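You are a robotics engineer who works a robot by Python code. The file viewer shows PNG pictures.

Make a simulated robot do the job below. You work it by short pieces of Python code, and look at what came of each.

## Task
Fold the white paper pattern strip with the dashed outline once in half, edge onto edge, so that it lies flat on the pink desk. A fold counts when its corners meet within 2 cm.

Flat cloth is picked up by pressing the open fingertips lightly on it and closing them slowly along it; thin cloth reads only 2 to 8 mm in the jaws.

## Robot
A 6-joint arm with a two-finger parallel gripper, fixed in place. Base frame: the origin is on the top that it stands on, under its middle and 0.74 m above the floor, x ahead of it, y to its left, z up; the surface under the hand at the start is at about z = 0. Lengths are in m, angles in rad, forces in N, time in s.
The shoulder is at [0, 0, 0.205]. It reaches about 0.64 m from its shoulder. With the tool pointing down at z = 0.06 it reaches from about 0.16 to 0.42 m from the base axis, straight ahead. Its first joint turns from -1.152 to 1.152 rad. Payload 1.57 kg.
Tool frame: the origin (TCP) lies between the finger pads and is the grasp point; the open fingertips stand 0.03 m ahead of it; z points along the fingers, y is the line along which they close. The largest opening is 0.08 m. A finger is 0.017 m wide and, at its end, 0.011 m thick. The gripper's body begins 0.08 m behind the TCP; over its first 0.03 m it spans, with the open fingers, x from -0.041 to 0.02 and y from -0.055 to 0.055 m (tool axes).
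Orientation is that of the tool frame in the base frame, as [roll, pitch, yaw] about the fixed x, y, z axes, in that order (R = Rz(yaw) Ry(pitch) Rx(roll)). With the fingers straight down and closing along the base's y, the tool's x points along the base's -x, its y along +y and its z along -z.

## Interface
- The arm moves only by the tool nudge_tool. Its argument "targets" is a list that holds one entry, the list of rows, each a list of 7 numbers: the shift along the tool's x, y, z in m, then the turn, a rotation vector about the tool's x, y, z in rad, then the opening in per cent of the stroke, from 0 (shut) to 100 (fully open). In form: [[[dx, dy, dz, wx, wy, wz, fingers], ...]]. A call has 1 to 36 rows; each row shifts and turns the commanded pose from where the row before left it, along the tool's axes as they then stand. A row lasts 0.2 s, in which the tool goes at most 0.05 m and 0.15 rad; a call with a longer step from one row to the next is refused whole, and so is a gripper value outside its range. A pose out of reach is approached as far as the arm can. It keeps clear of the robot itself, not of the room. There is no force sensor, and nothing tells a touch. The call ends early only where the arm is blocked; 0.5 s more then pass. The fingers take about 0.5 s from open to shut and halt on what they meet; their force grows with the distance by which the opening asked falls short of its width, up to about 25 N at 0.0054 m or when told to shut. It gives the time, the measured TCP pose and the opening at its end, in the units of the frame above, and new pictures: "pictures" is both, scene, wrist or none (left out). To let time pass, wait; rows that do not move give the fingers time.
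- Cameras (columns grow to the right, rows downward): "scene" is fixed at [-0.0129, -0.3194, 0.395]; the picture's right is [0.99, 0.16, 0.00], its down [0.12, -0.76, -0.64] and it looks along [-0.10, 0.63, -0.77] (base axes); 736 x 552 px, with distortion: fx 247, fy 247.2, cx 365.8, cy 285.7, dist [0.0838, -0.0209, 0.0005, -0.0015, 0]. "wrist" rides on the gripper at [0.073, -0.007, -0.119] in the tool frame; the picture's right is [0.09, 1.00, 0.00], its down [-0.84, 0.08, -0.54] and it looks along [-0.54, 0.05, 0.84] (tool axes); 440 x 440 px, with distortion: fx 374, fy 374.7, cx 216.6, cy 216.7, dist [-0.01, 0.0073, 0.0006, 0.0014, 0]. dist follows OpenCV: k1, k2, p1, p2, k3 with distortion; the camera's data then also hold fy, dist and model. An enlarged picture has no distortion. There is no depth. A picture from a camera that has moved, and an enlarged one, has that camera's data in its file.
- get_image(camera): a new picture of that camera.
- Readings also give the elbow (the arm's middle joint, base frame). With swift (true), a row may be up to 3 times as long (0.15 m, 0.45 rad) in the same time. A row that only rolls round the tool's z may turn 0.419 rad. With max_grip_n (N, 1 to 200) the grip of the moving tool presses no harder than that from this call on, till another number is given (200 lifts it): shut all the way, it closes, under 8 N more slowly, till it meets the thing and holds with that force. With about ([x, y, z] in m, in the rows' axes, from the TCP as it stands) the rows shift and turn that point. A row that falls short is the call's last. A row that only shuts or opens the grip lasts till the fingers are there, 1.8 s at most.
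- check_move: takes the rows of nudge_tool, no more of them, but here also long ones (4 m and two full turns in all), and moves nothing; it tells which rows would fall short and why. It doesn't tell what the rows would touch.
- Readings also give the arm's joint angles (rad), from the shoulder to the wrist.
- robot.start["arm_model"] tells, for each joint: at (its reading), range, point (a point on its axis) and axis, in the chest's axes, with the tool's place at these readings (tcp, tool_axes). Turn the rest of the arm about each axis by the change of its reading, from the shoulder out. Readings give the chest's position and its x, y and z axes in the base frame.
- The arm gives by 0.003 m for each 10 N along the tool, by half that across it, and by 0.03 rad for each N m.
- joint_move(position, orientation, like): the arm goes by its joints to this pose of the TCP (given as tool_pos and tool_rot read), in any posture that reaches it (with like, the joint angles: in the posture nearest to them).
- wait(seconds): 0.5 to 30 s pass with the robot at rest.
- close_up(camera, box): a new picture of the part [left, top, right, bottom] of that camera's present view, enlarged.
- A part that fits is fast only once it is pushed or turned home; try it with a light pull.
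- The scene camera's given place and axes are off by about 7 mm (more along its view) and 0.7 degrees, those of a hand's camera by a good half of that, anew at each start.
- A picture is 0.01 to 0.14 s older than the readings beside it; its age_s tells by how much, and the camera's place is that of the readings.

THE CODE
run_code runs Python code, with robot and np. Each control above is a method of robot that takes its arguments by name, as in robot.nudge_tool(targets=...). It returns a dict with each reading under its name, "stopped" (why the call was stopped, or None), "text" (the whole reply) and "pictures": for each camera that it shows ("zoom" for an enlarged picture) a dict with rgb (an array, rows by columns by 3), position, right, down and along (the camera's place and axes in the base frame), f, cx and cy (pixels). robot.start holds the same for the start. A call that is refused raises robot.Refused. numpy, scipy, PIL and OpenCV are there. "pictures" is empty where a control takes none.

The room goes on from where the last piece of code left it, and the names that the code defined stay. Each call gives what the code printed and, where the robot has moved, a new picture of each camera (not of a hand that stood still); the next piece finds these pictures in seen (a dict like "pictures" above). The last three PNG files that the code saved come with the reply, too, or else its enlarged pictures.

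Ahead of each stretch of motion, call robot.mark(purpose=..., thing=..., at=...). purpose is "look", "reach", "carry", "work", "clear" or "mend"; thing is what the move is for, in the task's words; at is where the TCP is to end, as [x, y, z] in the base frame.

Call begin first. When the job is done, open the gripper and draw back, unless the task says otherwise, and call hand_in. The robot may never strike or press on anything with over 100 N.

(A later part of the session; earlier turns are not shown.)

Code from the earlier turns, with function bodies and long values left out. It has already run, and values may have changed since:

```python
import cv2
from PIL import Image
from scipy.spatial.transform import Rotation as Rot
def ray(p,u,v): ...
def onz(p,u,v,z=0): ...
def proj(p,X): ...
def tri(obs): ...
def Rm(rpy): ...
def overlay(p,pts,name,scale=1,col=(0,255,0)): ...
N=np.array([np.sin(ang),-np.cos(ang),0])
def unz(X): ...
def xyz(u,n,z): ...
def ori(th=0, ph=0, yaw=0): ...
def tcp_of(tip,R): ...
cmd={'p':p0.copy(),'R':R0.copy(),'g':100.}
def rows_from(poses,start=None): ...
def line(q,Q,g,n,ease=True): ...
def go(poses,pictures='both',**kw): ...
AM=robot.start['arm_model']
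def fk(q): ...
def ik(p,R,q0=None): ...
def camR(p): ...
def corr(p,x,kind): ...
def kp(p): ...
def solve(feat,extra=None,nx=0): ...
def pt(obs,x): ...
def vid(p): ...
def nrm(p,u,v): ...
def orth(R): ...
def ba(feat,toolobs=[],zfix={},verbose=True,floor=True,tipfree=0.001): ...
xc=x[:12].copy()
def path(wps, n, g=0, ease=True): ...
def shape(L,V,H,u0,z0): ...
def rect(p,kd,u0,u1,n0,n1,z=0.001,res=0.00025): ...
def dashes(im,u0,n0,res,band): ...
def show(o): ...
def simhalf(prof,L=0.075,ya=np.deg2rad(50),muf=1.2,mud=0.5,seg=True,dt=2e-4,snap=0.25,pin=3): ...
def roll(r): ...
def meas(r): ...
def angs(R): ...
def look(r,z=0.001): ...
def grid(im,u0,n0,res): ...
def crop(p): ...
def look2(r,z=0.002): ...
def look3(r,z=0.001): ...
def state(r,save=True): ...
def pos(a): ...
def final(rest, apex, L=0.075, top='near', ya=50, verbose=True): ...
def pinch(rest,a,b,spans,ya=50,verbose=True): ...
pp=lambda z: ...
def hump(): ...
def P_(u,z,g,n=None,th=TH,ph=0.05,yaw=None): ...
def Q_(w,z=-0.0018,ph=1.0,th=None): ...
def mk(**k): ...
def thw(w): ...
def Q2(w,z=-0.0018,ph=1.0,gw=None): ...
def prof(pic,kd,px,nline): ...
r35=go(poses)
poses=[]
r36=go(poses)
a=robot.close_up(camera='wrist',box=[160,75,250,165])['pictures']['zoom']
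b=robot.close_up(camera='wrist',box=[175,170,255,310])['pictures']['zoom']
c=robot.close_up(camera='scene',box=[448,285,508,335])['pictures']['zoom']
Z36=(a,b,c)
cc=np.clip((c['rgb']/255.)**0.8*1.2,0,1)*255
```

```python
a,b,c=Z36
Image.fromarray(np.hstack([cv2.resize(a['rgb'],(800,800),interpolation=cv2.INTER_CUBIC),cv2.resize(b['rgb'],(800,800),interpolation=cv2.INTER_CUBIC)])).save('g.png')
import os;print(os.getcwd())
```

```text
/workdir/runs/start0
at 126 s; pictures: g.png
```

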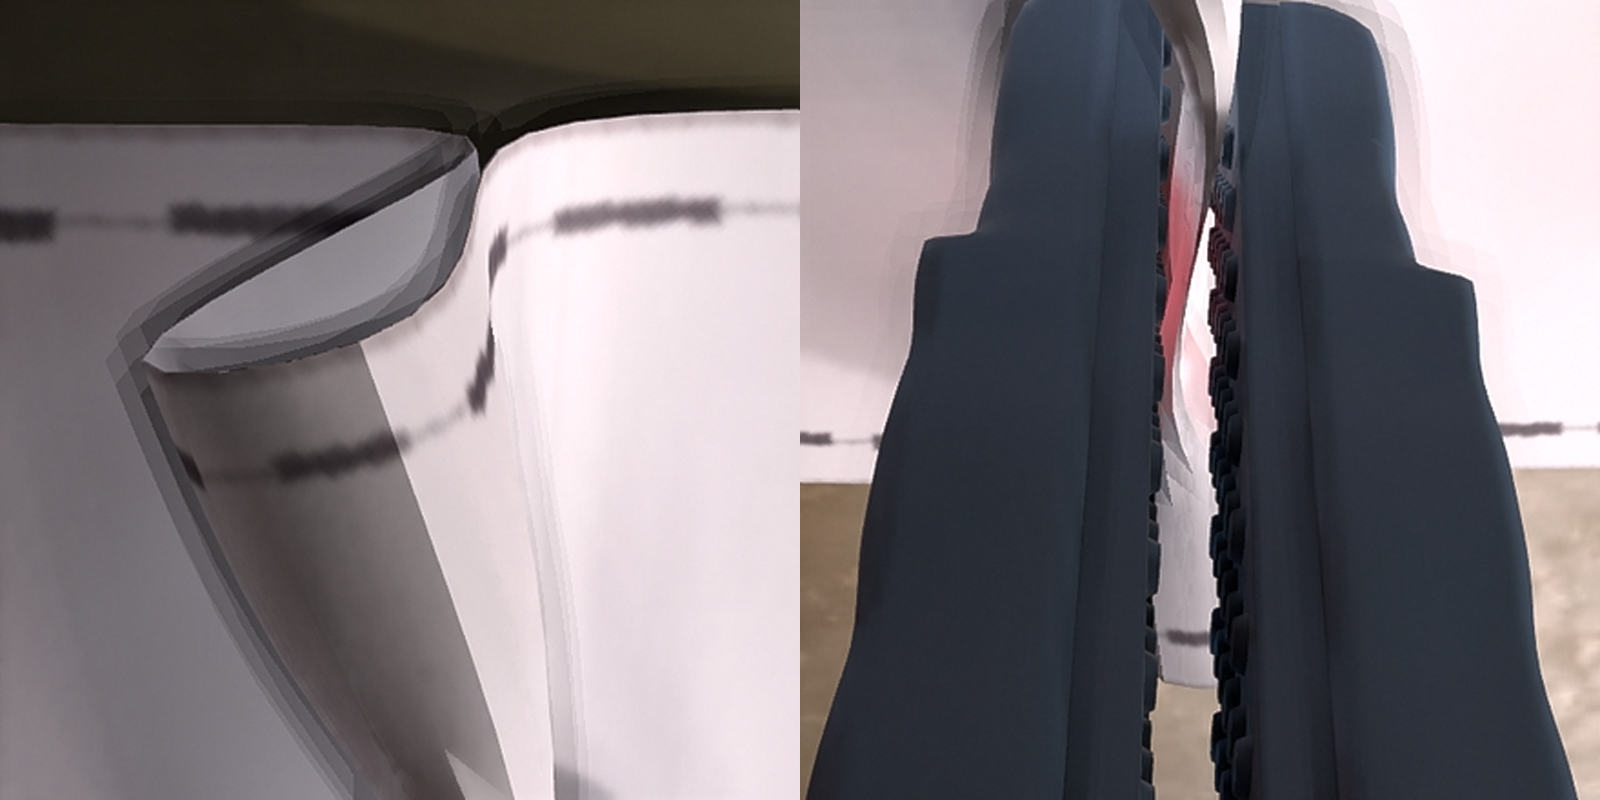

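```python
aw=corr(a,xc,'w');cs=corr(c,xc,'s');bw=corr(b,xc,'w')
k=440/800
for nm,pw,ps in (('r13 edge',(147,360),(255,370)),('r14 edge',(360,345),(340,233)),('r14 dash',(405,440),(385,265)),('r13 dash',(185,455),(305,390))):
    X,e=tri([(aw,pw[0]*k,pw[1]*k),(cs,ps[0]/2,ps[1]/2)]);print(nm,unz(X).round(4),np.round(e,4))
# +n edge: assume n=0.183 plane
for nm,ps in (('v',(1030,1060)),('a',(1075,1005)),('b',(1135,915)),('c',(1210,825))):
    o,d=ray(cs,ps[0]/2,ps[1]/2)
    print(nm,[unz(o+d*(z-o[2])/d[2]).round(4) for z in (0.005,0.015,0.025,0.03)])
for nm,ps in (('top at +n side of pad',(830,625)),('top at -n side',(630,412))):
    o,d=ray(cs,ps[0]/2,ps[1]/2)
    print(nm,[unz(o+d*(z-o[2])/d[2]).round(4) for z in (0.015,0.02,0.025,0.03)])
```

```text
r13 edge [0.0525 0.1062 0.0178] [0.0005 0.0005]
r14 edge [0.0617 0.1038 0.027 ] [0.0008 0.0008]
r14 dash [0.0633 0.1079 0.0256] [0.0007 0.0007]
r13 dash [0.0539 0.1102 0.0182] [0.0006 0.0006]
v [array([0.06  , 0.1836, 0.005 ]), array([0.0523, 0.1845, 0.015 ]), array([0.0446, 0.1854, 0.025 ]), array([0.0407, 0.1859, 0.03  ])]
a [array([0.067 , 0.1827, 0.005 ]), array([0.0591, 0.1837, 0.015 ]), array([0.0512, 0.1846, 0.025 ]), array([0.0473, 0.1851, 0.03  ])]
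b [array([0.0778, 0.1807, 0.005 ]), array([0.0697, 0.1817, 0.015 ]), array([0.0615, 0.1827, 0.025 ]), array([0.0574, 0.1832, 0.03  ])]
c [array([0.0899, 0.1793, 0.005 ]), array([0.0814, 0.1803, 0.015 ]), array([0.0729, 0.1814, 0.025 ]), array([0.0687, 0.1819, 0.03  ])]
top at +n side of pad [array([0.0728, 0.1506, 0.015 ]), array([0.0687, 0.1515, 0.02  ]), array([0.0645, 0.1524, 0.025 ]), array([0.0604, 0.1534, 0.03  ])]
top at -n side [array([0.0769, 0.1275, 0.015 ]), array([0.0727, 0.1287, 0.02  ]), array([0.0685, 0.1299, 0.025 ]), array([0.0643, 0.1311, 0.03  ])]
at 126 s; pictures: none, as the robot has not moved
```

```python
import time
t0=time.time()
for kw in (dict(r12=-50,r13=45,r14=120,r16=-40),dict(r12=-60,r13=50,r14=100,r16=-40),dict(r12=-40,r13=30,r14=125,r16=-40),dict(r11=-15,r12=-35,r13=45,r14=100,r15=10,r16=-45)):
    for top in ('near','far'):
        X,d=final(mk(**kw),14,top=top)
        print(kw,top,'d',(d*1e3).round(1),'dist %.1f'%(np.linalg.norm(d)*1e3),'hmax %.1f'%(X[:,1].max()*1e3),(X[11:19,1]*1e3).round())
print(time.time()-t0)
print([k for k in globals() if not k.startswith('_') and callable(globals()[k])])
```

```text
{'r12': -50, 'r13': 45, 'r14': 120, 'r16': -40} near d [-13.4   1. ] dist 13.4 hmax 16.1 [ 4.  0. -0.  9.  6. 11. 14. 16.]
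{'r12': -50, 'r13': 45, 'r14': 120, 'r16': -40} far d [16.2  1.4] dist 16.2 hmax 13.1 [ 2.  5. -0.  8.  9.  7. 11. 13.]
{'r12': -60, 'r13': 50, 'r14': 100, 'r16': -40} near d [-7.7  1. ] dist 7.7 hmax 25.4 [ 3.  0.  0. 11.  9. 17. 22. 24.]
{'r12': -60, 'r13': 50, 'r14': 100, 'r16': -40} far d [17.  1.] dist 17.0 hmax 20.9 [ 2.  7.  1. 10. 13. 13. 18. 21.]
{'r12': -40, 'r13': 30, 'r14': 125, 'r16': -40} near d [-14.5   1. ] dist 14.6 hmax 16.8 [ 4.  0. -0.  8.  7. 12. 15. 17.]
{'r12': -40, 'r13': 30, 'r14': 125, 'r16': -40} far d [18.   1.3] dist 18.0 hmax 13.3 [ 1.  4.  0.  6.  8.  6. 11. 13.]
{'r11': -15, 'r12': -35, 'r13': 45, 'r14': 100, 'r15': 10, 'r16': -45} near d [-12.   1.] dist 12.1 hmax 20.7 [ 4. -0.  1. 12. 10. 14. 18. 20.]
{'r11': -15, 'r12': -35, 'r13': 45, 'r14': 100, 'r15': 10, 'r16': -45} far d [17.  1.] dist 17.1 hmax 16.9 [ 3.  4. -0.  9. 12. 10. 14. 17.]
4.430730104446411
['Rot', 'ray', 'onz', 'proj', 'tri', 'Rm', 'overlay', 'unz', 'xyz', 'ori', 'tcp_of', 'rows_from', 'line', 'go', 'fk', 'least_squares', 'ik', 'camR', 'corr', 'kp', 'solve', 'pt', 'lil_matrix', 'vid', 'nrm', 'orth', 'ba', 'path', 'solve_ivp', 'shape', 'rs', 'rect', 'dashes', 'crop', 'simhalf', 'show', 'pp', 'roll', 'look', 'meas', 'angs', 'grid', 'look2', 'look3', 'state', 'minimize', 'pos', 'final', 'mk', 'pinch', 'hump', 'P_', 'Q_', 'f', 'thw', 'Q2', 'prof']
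at 126 s; pictures: none, as the robot has not moved
```

```python
tip0=unz(cmd['p']+0.03*cmd['R'][:,2]);a0=angs(cmd['R']);print(tip0,a0)
W1=[(*tip0,*a0,0),(0.066,0.141,0.05,3.3,-4,-5,0),(0.055,0.135,0.12,3.3,-22,-3,0),(0.02,0.126,0.172,3.3,-46,-1,0),(-0.015,0.122,0.18,3.3,-60,0,0)]
poses=path(W1,20)
q=np.array(r36['joint angles'])
for p,R,g in poses:
    q=ik(p,R,q);print(unz(p+0.03*R[:,2]).round(3),angs(R).round(0),q.round(2))
print(robot.check_move(targets=[rows_from(poses)])['text'])
print(AM['range'] if 'range' in AM else AM.keys())
W2=[W1[-1],(-0.015,0.122,0.145,3.3,-62,0,0),(0.012,0.122,0.10,3.3,-60,0,0),(0.04,0.122,0.05,3.3,-56,0,0),(0.05,0.122,0.018,3.3,-52,0,0)]
for p,R,g in path(W2,12):
    q=ik(p,R,q);print(unz(p+0.03*R[:,2]).round(3),angs(R).round(0),q.round(2))
```

```text
[0.0655 0.1416 0.0031] [ 3.225  1.    -6.3  ]
[0.066 0.142 0.01 ] [ 3.  0. -6.] [ 0.15  0.19 -0.    2.53  0.1   0.46  0.65]
[0.066 0.142 0.02 ] [ 3. -0. -6.] [ 0.13  0.15 -0.    2.51  0.07  0.53  0.69]
[0.066 0.141 0.03 ] [ 3. -1. -6.] [ 0.11  0.11 -0.    2.49  0.04  0.6   0.73]
[0.066 0.141 0.042] [ 3. -3. -5.] [ 0.09  0.07 -0.    2.46  0.01  0.69  0.78]
[0.066 0.141 0.054] [ 3. -5. -5.] [ 0.06  0.04  0.    2.42 -0.02  0.79  0.83]
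[0.065 0.14  0.067] [ 3. -7. -5.] [ 0.02  0.01  0.    2.37 -0.05  0.89  0.88]
[0.064 0.139 0.08 ] [  3. -10.  -4.] [-0.03  0.    0.    2.31 -0.08  1.    0.93]
[0.062 0.138 0.093] [  3. -13.  -4.] [-0.07  0.    0.    2.26 -0.11  1.11  0.98]
[0.059 0.137 0.106] [  3. -17.  -3.] [-0.12  0.01  0.    2.2  -0.13  1.21  1.03]
[0.055 0.135 0.119] [  3. -22.  -3.] [-0.16  0.03  0.    2.14 -0.16  1.32  1.07]
[0.051 0.133 0.131] [  3. -26.  -3.] [-0.2   0.06  0.    2.09 -0.18  1.42  1.11]
[0.046 0.132 0.143] [  3. -31.  -2.] [-0.24  0.08  0.    2.04 -0.2   1.52  1.14]
[0.039 0.13  0.154] [  3. -35.  -2.] [-0.27  0.11  0.    2.01 -0.22  1.6   1.16]
[0.032 0.128 0.163] [  3. -40.  -1.] [-0.29  0.14  0.    2.   -0.24  1.66  1.18]
[0.024 0.127 0.17 ] [  3. -44.  -1.] [-0.31  0.16  0.    2.01 -0.26  1.71  1.2 ]
[0.015 0.125 0.174] [  3. -48.  -1.] [-0.33  0.18  0.    2.03 -0.28  1.74  1.22]
[0.006 0.124 0.177] [  3. -52.  -1.] [-0.33  0.2   0.    2.06 -0.3   1.75  1.23]
[-0.002  0.123  0.178] [  3. -55.  -0.] [-0.34  0.21  0.    2.09 -0.31  1.75  1.25]
[-0.009  0.123  0.179] [  3. -58.  -0.] [-0.34  0.23  0.    2.12 -0.32  1.75  1.27]
[-0.015  0.122  0.18 ] [  3. -60.   0.] [-0.34  0.24  0.    2.15 -0.33  1.75  1.28]
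every row is in reach
[[-1.11701, 1.11701], [-1.46608, 2.05949], [0.0, 0.0], [0.03491, 2.56563], [-2.86234, 2.86234], [-2.00713, 2.00713], [-3.00197, 3.00197]]
[-0.016  0.122  0.17 ] [  3. -61.   0.] [-0.35  0.28  0.    2.17 -0.33  1.71  1.3 ]
[-0.017  0.122  0.158] [  3. -62.   0.] [-0.35  0.33  0.    2.2  -0.33  1.65  1.33]
[-0.015  0.122  0.144] [  3. -62.   0.] [-0.35  0.39  0.    2.21 -0.33  1.59  1.35]
[-0.008  0.122  0.128] [  3. -62.   0.] [-0.36  0.46  0.    2.19 -0.32  1.54  1.37]
[0.002 0.122 0.113] [  3. -61.   0.] [-0.38  0.53  0.    2.15 -0.3   1.5   1.39]
[0.014 0.122 0.097] [  3. -60.   0.] [-0.39  0.59  0.    2.11 -0.29  1.47  1.4 ]
[0.025 0.122 0.081] [  3. -59.   0.] [-0.41  0.65  0.    2.07 -0.27  1.43  1.41]
[0.033 0.122 0.066] [  3. -57.   0.] [-0.42  0.71  0.    2.03 -0.26  1.39  1.41]
[0.04  0.122 0.051] [  3. -56.   0.] [-0.42  0.75  0.    2.01 -0.26  1.34  1.42]
[0.044 0.122 0.038] [  3. -55.   0.] [-0.42  0.79 -0.    2.   -0.25  1.3   1.42]
[0.048 0.122 0.026] [  3. -53.   0.] [-0.42  0.81 -0.    2.   -0.25  1.25  1.43]
[0.05  0.122 0.018] [  3. -52.   0.] [-0.42  0.83 -0.    2.   -0.25  1.22  1.43]
at 126 s; pictures: scene, wrist
```

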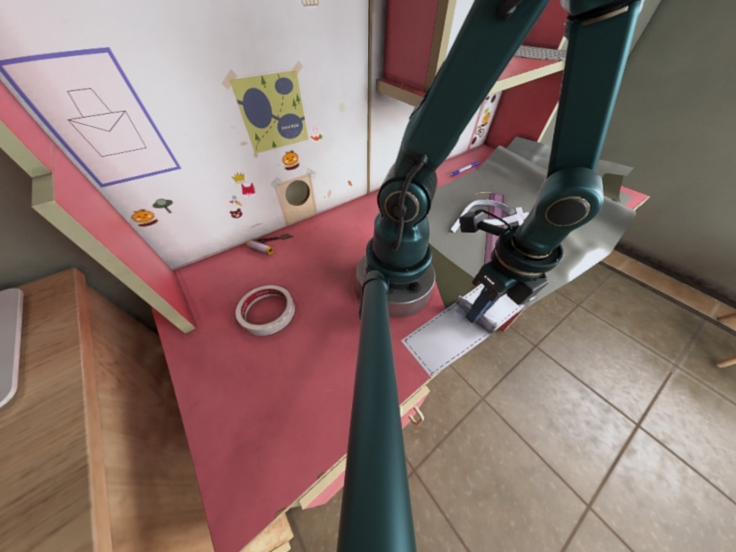

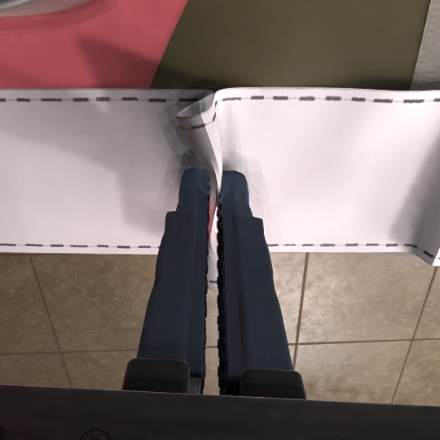

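```python
LP=path(W1,20)
robot.mark(purpose='carry',thing='white paper pattern strip',at=list(map(float,LP[-1][0])))
r37=go(LP[:4])
c=robot.close_up(camera='scene',box=[390,250,560,380])
```

```text
t 127.4 stopped None w 0.003 q [0.098, 0.065, 0.0, 2.457, 0.01, 0.693, 0.766]
 tip unz [0.0651 0.1437 0.0434] err [-0.0011  0.0024  0.0017] rot err [-0.0018 -0.0014 -0.0016]
at 127 s; pictures: scene, wrist, 224_zoom.png
```

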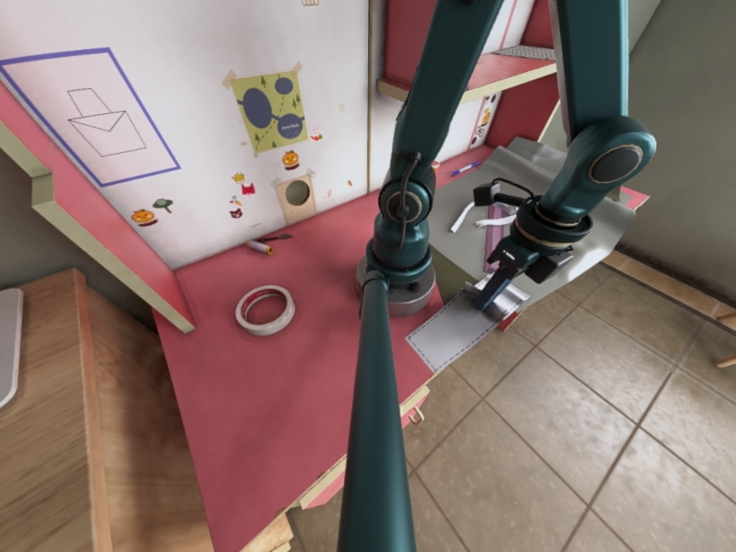

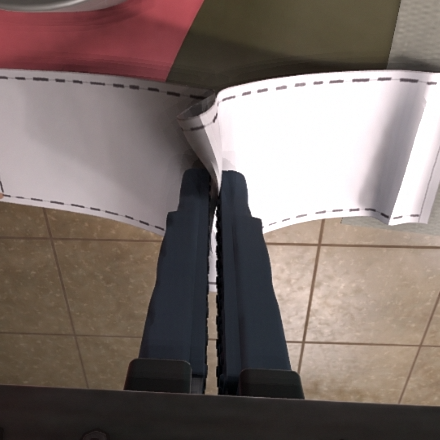

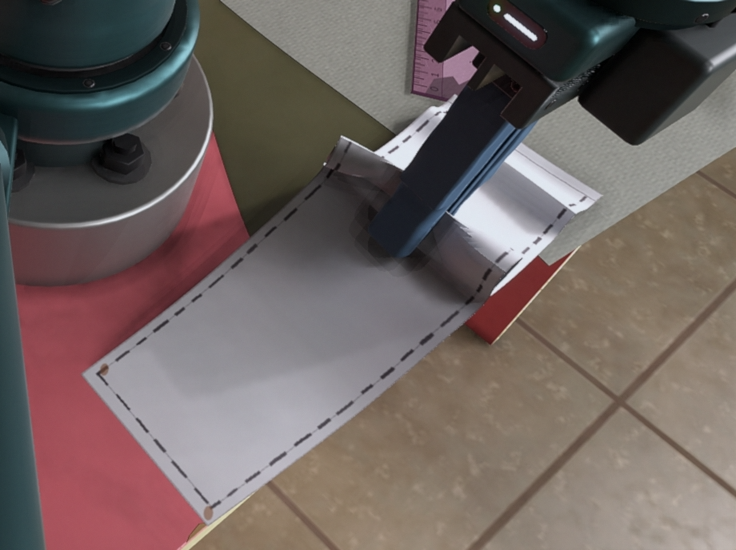

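```python
r38=go(LP[4:])
c=robot.close_up(camera='scene',box=[370,220,580,400])
```

```text
t 131.1 stopped None w 0.0027 q [-0.342, 0.239, 0.0, 2.154, -0.333, 1.754, 1.276]
 tip unz [-0.0146  0.1222  0.1804] err [0.0004 0.0003 0.0004] rot err [-0.0004  0.0019 -0.0003]
at 131 s; pictures: scene, wrist, 227_zoom.png
```

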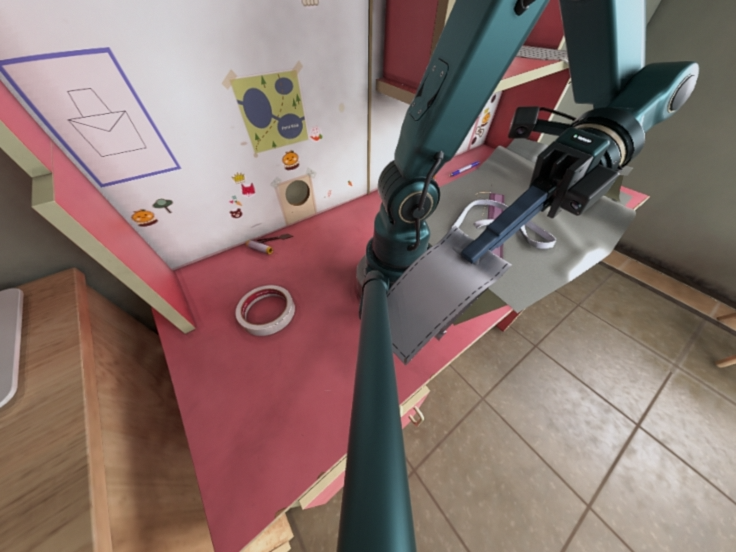

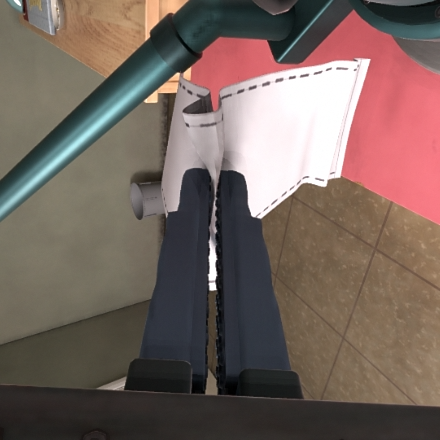

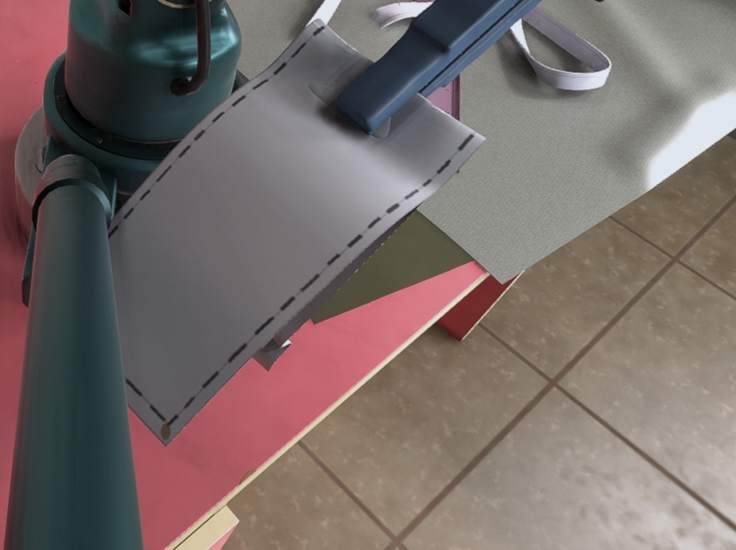

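```python
a=robot.close_up(camera='wrist',box=[150,30,390,270])['pictures']['zoom'];c=robot.close_up(camera='scene',box=[375,220,525,370])['pictures']['zoom']
Z38=(a,c)
Image.fromarray(cv2.resize(a['rgb'],None,fx=2.5,fy=2.5,interpolation=cv2.INTER_CUBIC)).save('a.png')
cc=np.clip((c['rgb']/255.)**0.8*1.2,0,1)*255
Image.fromarray(cv2.resize(cc.astype('uint8'),None,fx=2,fy=2,interpolation=cv2.INTER_CUBIC)).save('b.png')
```

```text
at 131 s; pictures: a.png, b.png
```

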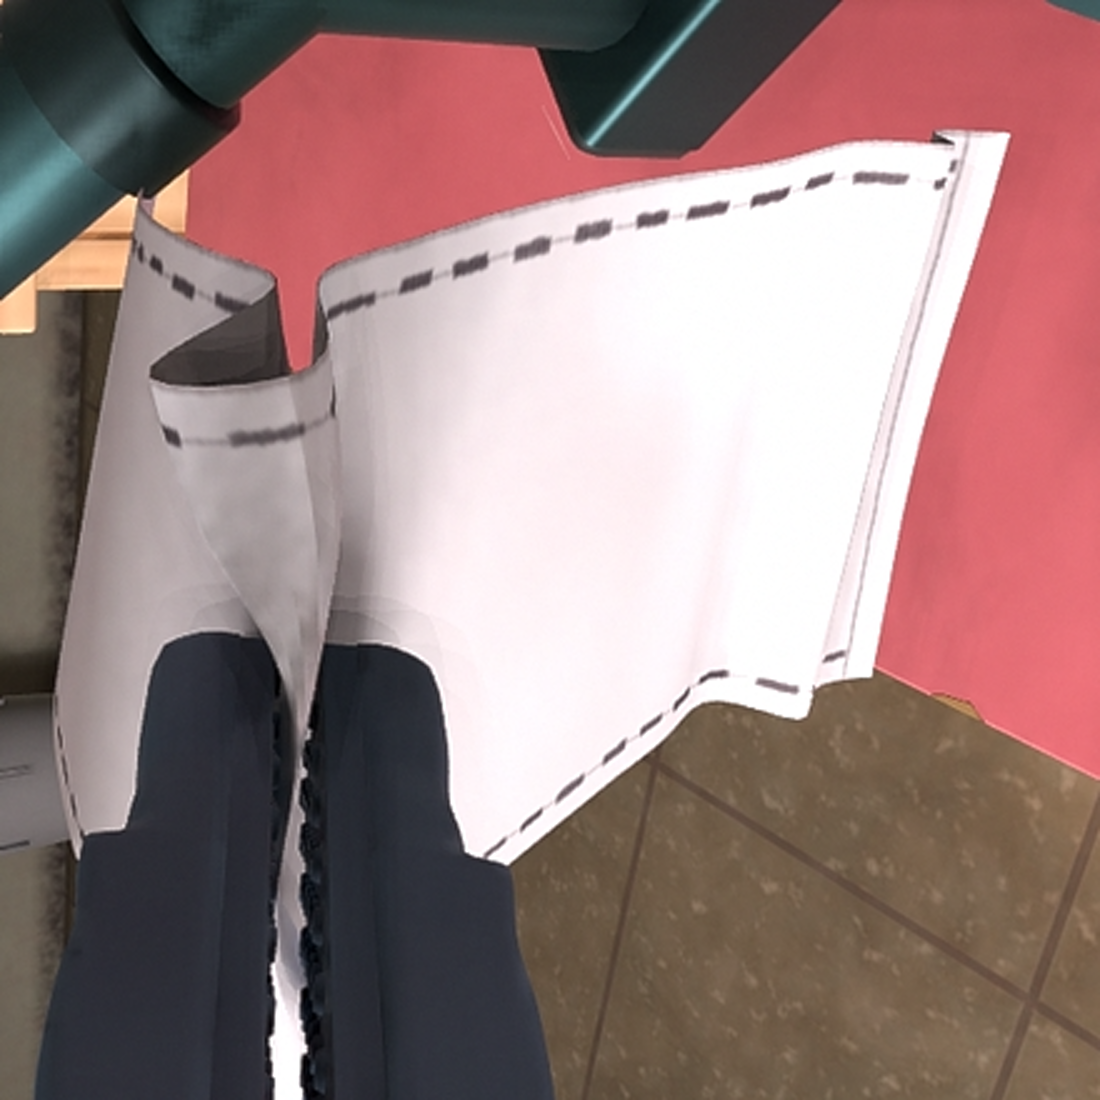

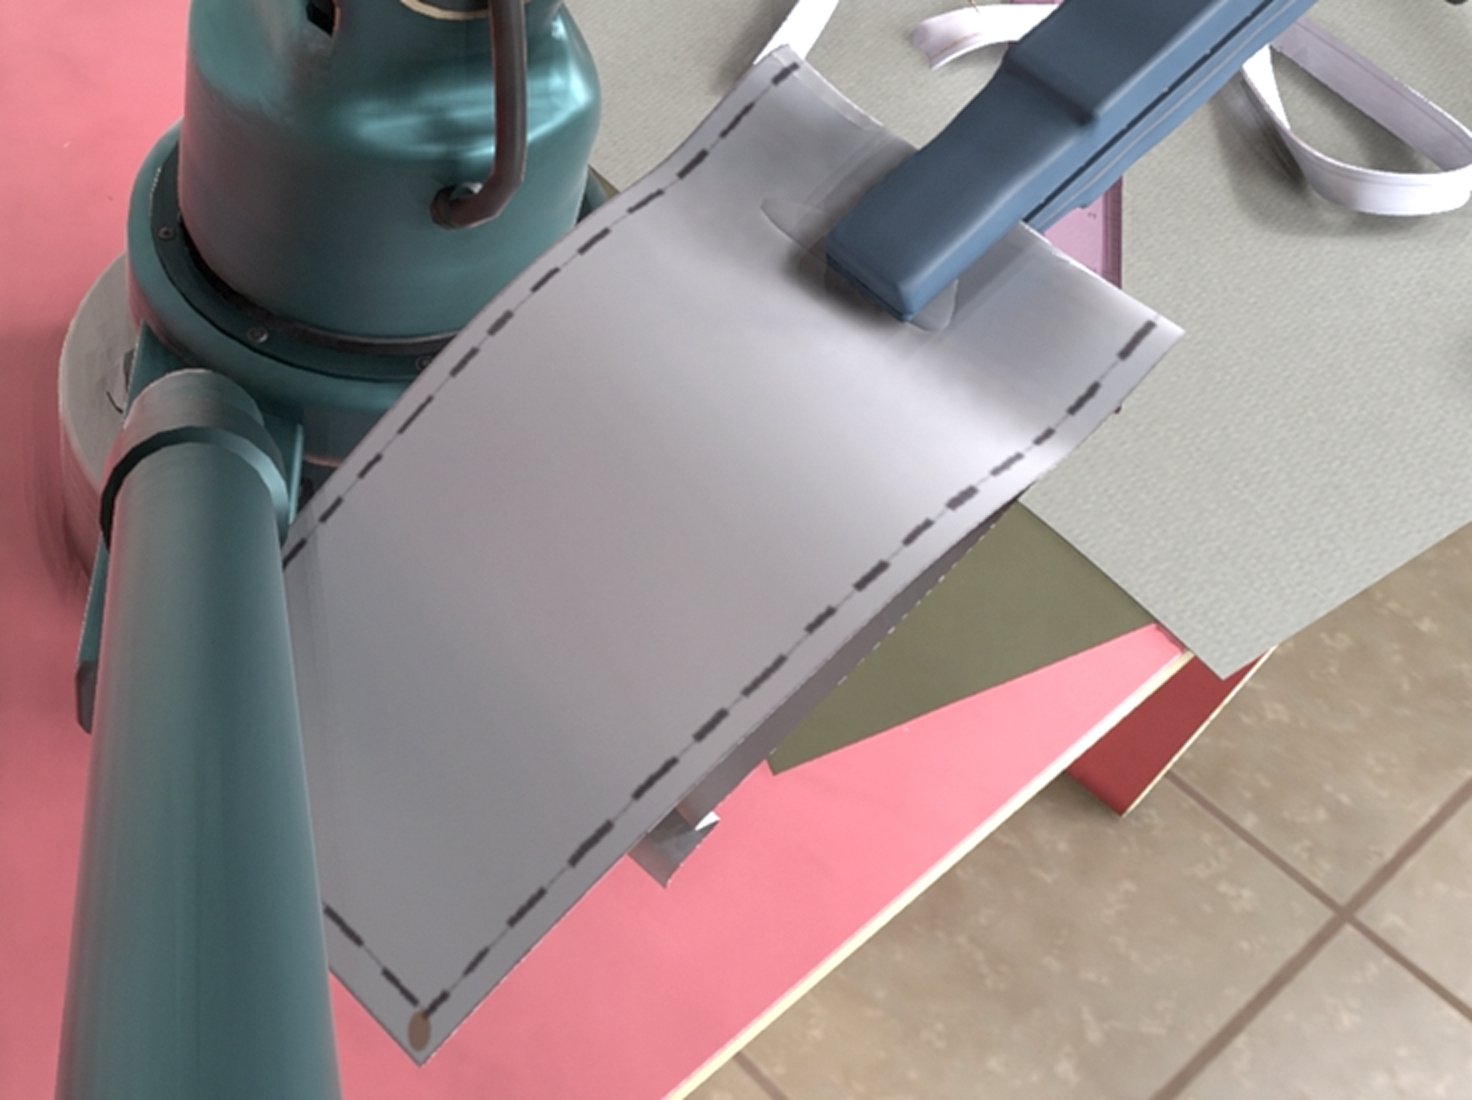

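```python
a,c=Z38;aw=corr(a,xc,'w');cs=corr(c,xc,'s')
for nm,pw,ps in (('far end +n',(872,678),(668,886)),('r25 +n',(805,718),(720,820)),('r13 -n',(152,378),(755,65)),('r14 -n',(292,375),(786,44)),('r12 -n',(275,275),(668,160))):
    X,e=tri([(aw,pw[0]/2.5,pw[1]/2.5),(cs,ps[0]/2,ps[1]/2)]);print(nm,unz(X).round(4),np.round(e,4))
for nm,ps in (('near end +n',(422,1066)),('fold +n',(1186,331)),('olive corner',(775,775))):
    o,d=ray(cs,ps[0]/2,ps[1]/2)
    print(nm,[unz(o+d*(z-o[2])/d[2]).round(4) for z in (0.001,0.06,0.08,0.1,0.12,0.18,0.19,0.2)])
for nm,pw in (('far end -n',(1010,133)),('far end +n',(872,678))):
    o,d=ray(aw,pw[0]/2.5,pw[1]/2.5)
    print(nm,[unz(o+d*(z-o[2])/d[2]).round(4) for z in (0.04,0.045,0.05,0.055,0.06)])
```

```text
far end +n [-0.0502  0.15    0.055 ] [0.0006 0.0006]
r25 +n [-0.0434  0.1507  0.076 ] [0.0006 0.0006]
r13 -n [-0.0099  0.0869  0.2019] [0.0002 0.0002]
r14 -n [0.004  0.0833 0.1974] [0.0001 0.0001]
r12 -n [-0.021   0.0823  0.1845] [0.001 0.001]
near end +n [array([-0.0952,  0.1369,  0.001 ]), array([-0.1169,  0.1493,  0.06  ]), array([-0.1242,  0.1535,  0.08  ]), array([-0.1316,  0.1577,  0.1   ]), array([-0.139 ,  0.1619,  0.12  ]), array([-0.161 ,  0.1746,  0.18  ]), array([-0.1647,  0.1767,  0.19  ]), array([-0.1684,  0.1788,  0.2   ])]
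fold +n [array([0.2378, 0.1078, 0.001 ]), array([0.166 , 0.1246, 0.06  ]), array([0.1417, 0.1303, 0.08  ]), array([0.1173, 0.136 , 0.1   ]), array([0.093 , 0.1417, 0.12  ]), array([0.02  , 0.1588, 0.18  ]), array([0.0078, 0.1616, 0.19  ]), array([-0.0044,  0.1645,  0.2   ])]
olive corner [array([0.0235, 0.1348, 0.001 ]), array([-0.0161,  0.1475,  0.06  ]), array([-0.0295,  0.1518,  0.08  ]), array([-0.0429,  0.1562,  0.1   ]), array([-0.0563,  0.1605,  0.12  ]), array([-0.0965,  0.1734,  0.18  ]), array([-0.1032,  0.1756,  0.19  ]), array([-0.1099,  0.1777,  0.2   ])]
far end -n [array([-0.0638,  0.0721,  0.04  ]), array([-0.0599,  0.0717,  0.045 ]), array([-0.0559,  0.0713,  0.05  ]), array([-0.052 ,  0.0709,  0.055 ]), array([-0.048 ,  0.0704,  0.06  ])]
far end +n [array([-0.0621,  0.1564,  0.04  ]), array([-0.0582,  0.1541,  0.045 ]), array([-0.0543,  0.1518,  0.05  ]), array([-0.0504,  0.1494,  0.055 ]), array([-0.0465,  0.1471,  0.06  ])]
at 131 s; pictures: none, as the robot has not moved
```

```python
cvec=xyz(0.002,0.079,-0.006);cvec/=np.linalg.norm(cvec)
ax=np.cross(cvec,N);Rfix=Rot.from_rotvec(ax/np.linalg.norm(ax)*np.arcsin(np.linalg.norm(ax))).as_matrix()
R60=Rfix@cmd['R']
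def Rl(ph): return Rot.from_rotvec(N*np.deg2rad(ph+60)).as_matrix()@R60
for ph in (-60,-54): print(angs(Rl(ph)))
t1=unz(cmd['p']+0.03*cmd['R'][:,2])
W2=[(*t1,*angs(cmd['R']),0),(-0.017,0.124,0.145,*angs(Rl(-63)),0),(0.0,0.125,0.116,*angs(Rl(-63)),0),(0.034,0.125,0.085,*angs(Rl(-61)),0),(0.054,0.125,0.05,*angs(Rl(-58)),0),(0.058,0.125,0.018,*angs(Rl(-55)),0)]
DP=path(W2,16)
for p,R,g in DP: print(unz(p+0.03*R[:,2]).round(3),angs(R).round(0))
print(robot.check_move(targets=[rows_from(DP)])['text'])
robot.mark(purpose='carry',thing='white paper pattern strip',at=list(map(float,DP[-1][0])))
r39=go(DP[:10])
c=robot.close_up(camera='scene',box=[370,240,560,400])
```

```text
[ -5.3203 -59.6621  -8.9043]
[ -3.7533 -53.7236  -7.593 ]
[-0.016  0.122  0.174] [  1. -61.  -2.]
[-0.018  0.123  0.167] [ -1. -61.  -5.]
[-0.019  0.123  0.158] [ -4. -62.  -7.]
[-0.018  0.124  0.148] [ -6. -63.  -9.]
[-0.013  0.124  0.135] [ -7. -63. -10.]
[-0.005  0.125  0.122] [ -7. -63. -10.]
[0.006 0.125 0.11 ] [ -6. -62. -10.]
[0.017 0.125 0.1  ] [ -6. -62.  -9.]
[0.029 0.125 0.09 ] [ -6. -61.  -9.]
[0.039 0.125 0.08 ] [ -6. -60.  -9.]
[0.047 0.125 0.068] [ -5. -59.  -9.]
[0.052 0.125 0.056] [ -5. -58.  -9.]
[0.055 0.125 0.044] [ -5. -57.  -8.]
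[0.057 0.125 0.034] [ -4. -56.  -8.]
[0.058 0.125 0.025] [ -4. -55.  -8.]
[0.058 0.125 0.018] [ -4. -55.  -8.]
every row is in reach
t 133.6 stopped None w 0.0018 q [-0.433, 0.719, 0.0, 1.974, -0.271, 1.485, 1.492]
 tip unz [0.0385 0.1256 0.0805] err [-0.0001  0.0005  0.0009] rot err [ 0.0009 -0.0037  0.0015]
at 134 s; pictures: scene, wrist, 233_zoom.png
```

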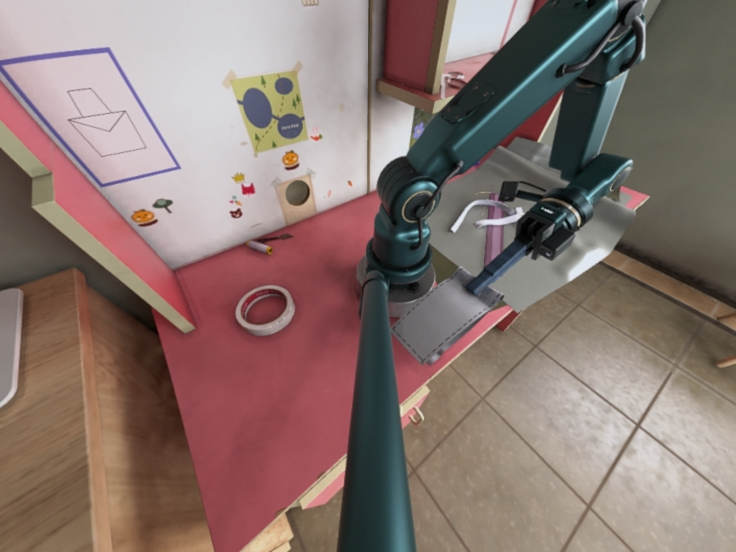

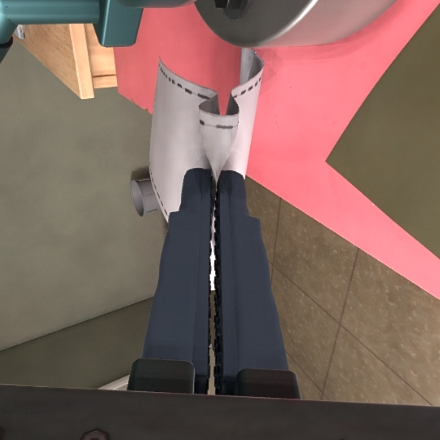

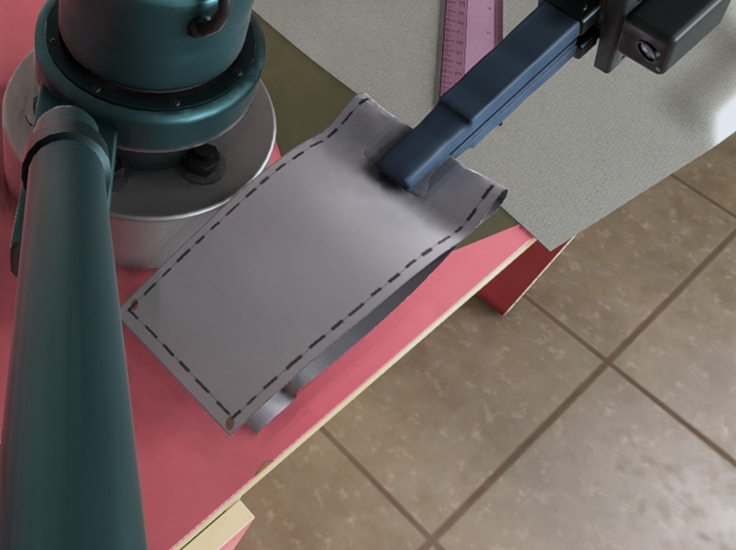

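```python
r40=go(DP[10:])
c=robot.close_up(camera='scene',box=[380,270,520,380])['pictures']['zoom']
a=robot.close_up(camera='wrist',box=[130,20,310,200])['pictures']['zoom']
Z40=(a,c)
```

```text
t 135.4 stopped None w 0.0018 q [-0.44, 0.883, 0.0, 1.913, -0.255, 1.286, 1.515]
 tip unz [0.0581 0.1259 0.0182] err [0.0001 0.0008 0.0002] rot err [-0.0026 -0.0012 -0.001 ]
at 136 s; pictures: scene, wrist, 236_zoom.png, 237_zoom.png
```

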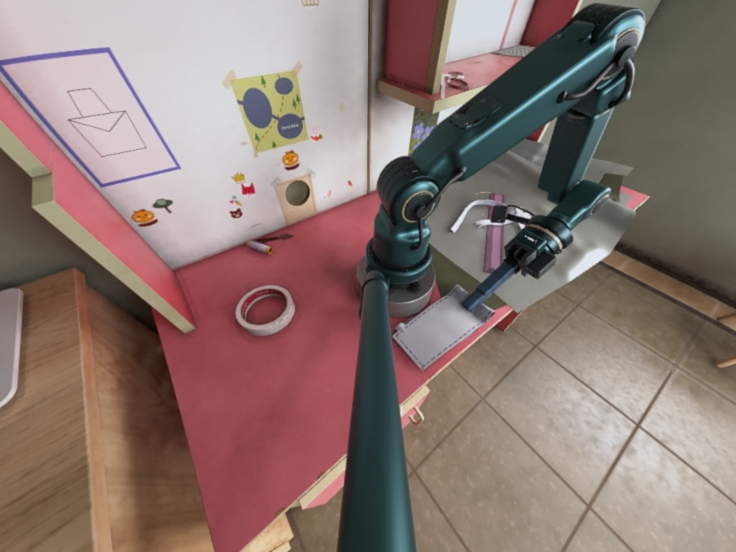

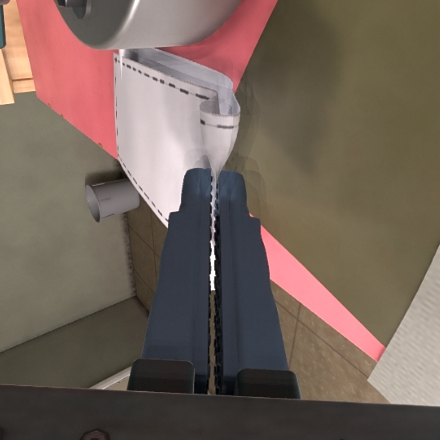

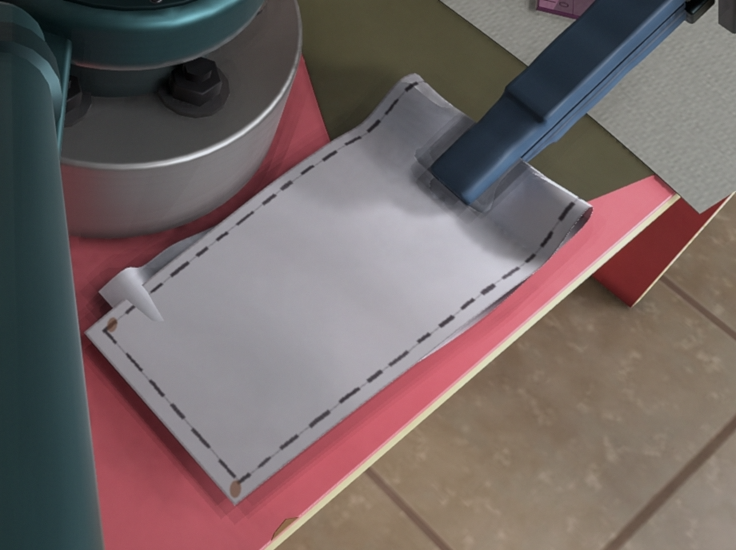

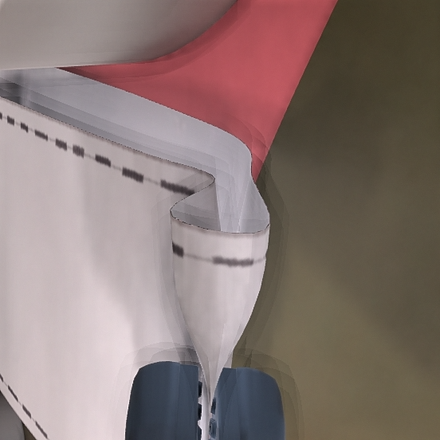

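```python
c1=robot.close_up(camera='scene',box=[386,312,436,350])['pictures']['zoom']
c2=robot.close_up(camera='scene',box=[400,340,450,378])['pictures']['zoom']
a1=robot.close_up(camera='wrist',box=[100,30,190,120])['pictures']['zoom']
def sv(p,nm,f=1.6,gam=0.8,gain=1.15):
    cc=np.clip((p['rgb']/255.)**gam*gain,0,1)*255
    Image.fromarray(cv2.resize(cc.astype('uint8'),None,fx=f,fy=f,interpolation=cv2.INTER_CUBIC)).save(nm)
sv(c1,'a.png');sv(c2,'b.png');sv(a1,'c.png',2)
cs=corr(Z40[1],xc,'s')
for nm,ps in (('bot -n',(99,291)),('top -n',(86,333)),('top +n',(238,505)),('fold +n',(592,208)),('fold -n',(415,73))):
    o,d=ray(cs,*ps)
    print(nm,[unz(o+d*(z-o[2])/d[2]).round(4) for z in (0.001,0.005,0.01,0.015,0.03,0.035)])
```

```text
bot -n [array([-0.0643,  0.0754,  0.001 ]), array([-0.0661,  0.0769,  0.005 ]), array([-0.0684,  0.0787,  0.01  ]), array([-0.0706,  0.0806,  0.015 ]), array([-0.0773,  0.0861,  0.03  ]), array([-0.0795,  0.0879,  0.035 ])]
top -n [array([-0.0788,  0.0852,  0.001 ]), array([-0.0804,  0.0865,  0.005 ]), array([-0.0825,  0.0883,  0.01  ]), array([-0.0845,  0.09  ,  0.015 ]), array([-0.0907,  0.0951,  0.03  ]), array([-0.0927,  0.0968,  0.035 ])]
top +n [array([-0.0796,  0.1597,  0.001 ]), array([-0.0812,  0.1603,  0.005 ]), array([-0.0832,  0.161 ,  0.01  ]), array([-0.0853,  0.1618,  0.015 ]), array([-0.0914,  0.1641,  0.03  ]), array([-0.0934,  0.1648,  0.035 ])]
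fold +n [array([0.1062, 0.1591, 0.001 ]), array([0.1027, 0.1597, 0.005 ]), array([0.0983, 0.1605, 0.01  ]), array([0.0939, 0.1612, 0.015 ]), array([0.0807, 0.1635, 0.03  ]), array([0.0763, 0.1643, 0.035 ])]
fold -n [array([0.1043, 0.0766, 0.001 ]), array([0.1008, 0.078 , 0.005 ]), array([0.0965, 0.0799, 0.01  ]), array([0.0921, 0.0817, 0.015 ]), array([0.0789, 0.0871, 0.03  ]), array([0.0745, 0.089 , 0.035 ])]
at 136 s; pictures: a.png, b.png, c.png
```

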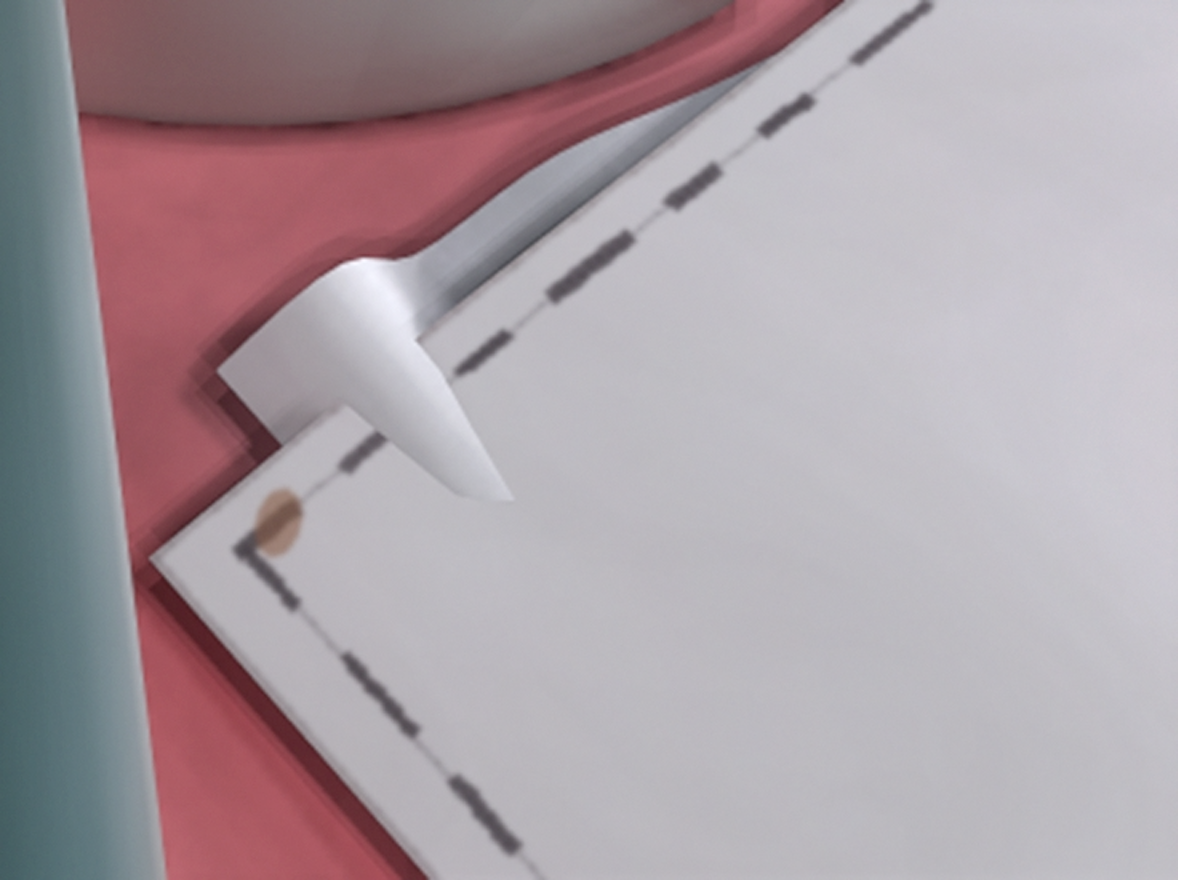

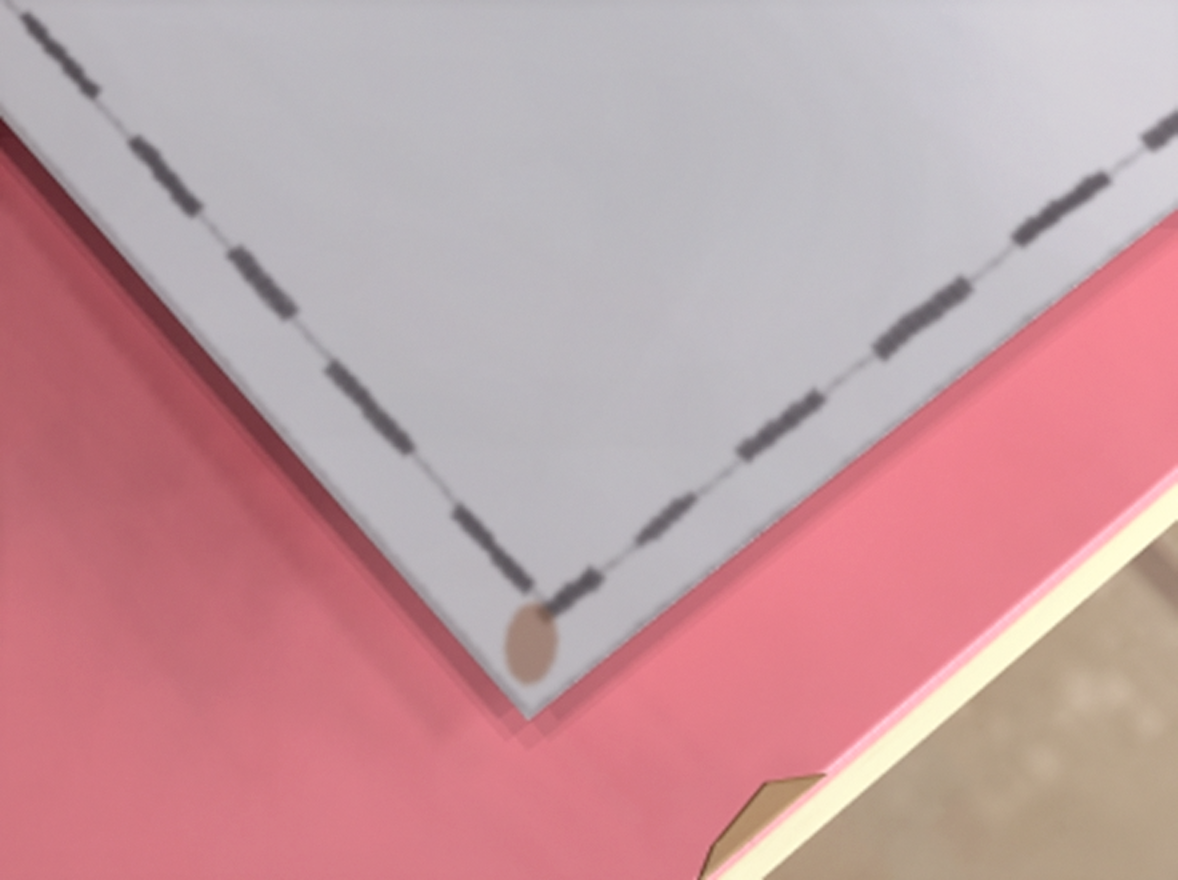

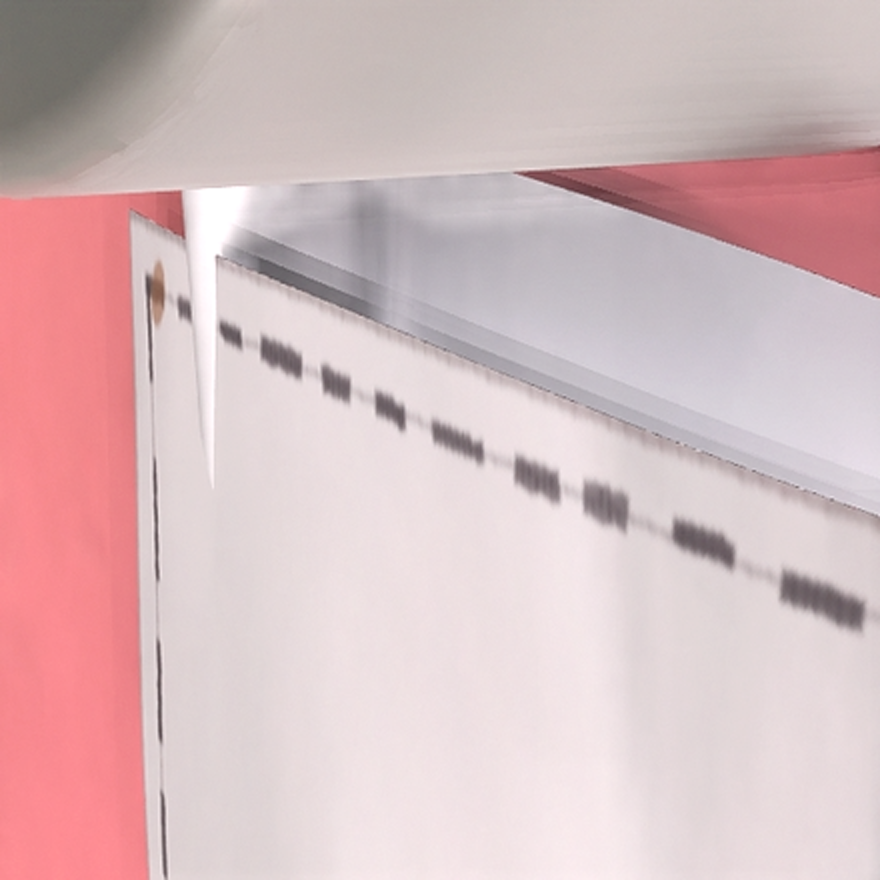

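```python
R=cmd['R'].copy();p0=cmd['p'].copy();yv=R[:,1]
poses=[(p0-yv*0.006,R,15),(p0-yv*0.014,R,36)]
pa=p0-yv*0.014
t1=unz(pa+0.03*R[:,2]);a1_=angs(R);print(t1,a1_)
W3=[(*t1,*a1_,36),(t1[0]+0.02,t1[1],t1[2]+0.001,*a1_,36),(t1[0]+0.042,t1[1],t1[2]+0.012,a1_[0]*0.7,-50,a1_[2]*0.7,38),(t1[0]+0.052,t1[1],0.06,0,-38,0,40)]
poses+=path(W3,7)
print(robot.check_move(targets=[rows_from(poses)])['text'])
robot.mark(purpose='clear',thing='white paper pattern strip',at=list(map(float,poses[-1][0])))
r41=go(poses)
c=robot.close_up(camera='scene',box=[380,270,520,380])['pictures']['zoom']
a=robot.close_up(camera='wrist',box=[60,10,320,270])['pictures']['zoom']
Z41=(a,c)
```

```text
[0.05   0.1239 0.0294] [ -3.9821 -54.7146  -7.7786]
every row is in reach
t 138.1 stopped None w 0.0316 q [-0.471, 0.536, 0.0, 1.955, -0.202, 1.293, 1.375]
 tip unz [0.1013 0.126  0.0605] err [-0.0006  0.002   0.0005] rot err [ 0.0014 -0.0013  0.0016]
at 138 s; pictures: scene, wrist, 244_zoom.png, 245_zoom.png
```

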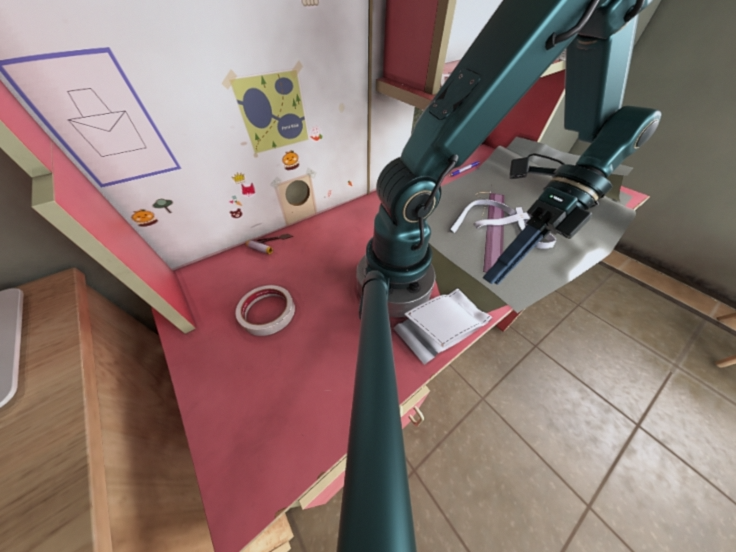

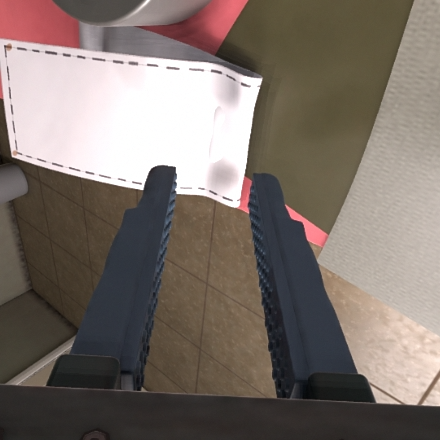

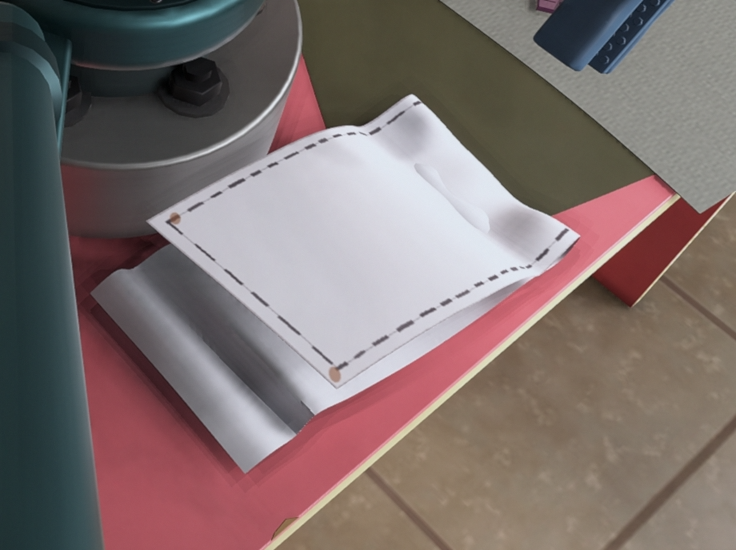

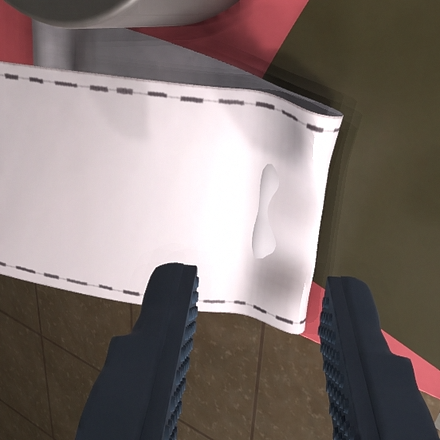

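```python
a=robot.close_up(camera='wrist',box=[0,0,270,270])['pictures']['zoom']
a2=robot.close_up(camera='wrist',box=[175,40,275,140])['pictures']['zoom']
a3=robot.close_up(camera='wrist',box=[165,120,265,220])['pictures']['zoom']
c2=robot.close_up(camera='scene',box=[435,280,505,335])['pictures']['zoom']
c=robot.close_up(camera='scene',box=[385,275,505,370])['pictures']['zoom']
Z41=(a,a2,a3,c,c2)
sv(a,'a.png',2.5,1.6,1.0);sv(c,'b.png',2,1.0,1.0)
Image.fromarray(np.hstack([cv2.resize((((p['rgb']/255.)**1.8)*255).astype('uint8'),(700,700),interpolation=cv2.INTER_CUBIC) for p in (a2,a3)])).save('c.png')
```

```text
at 138 s; pictures: a.png, b.png, c.png
```

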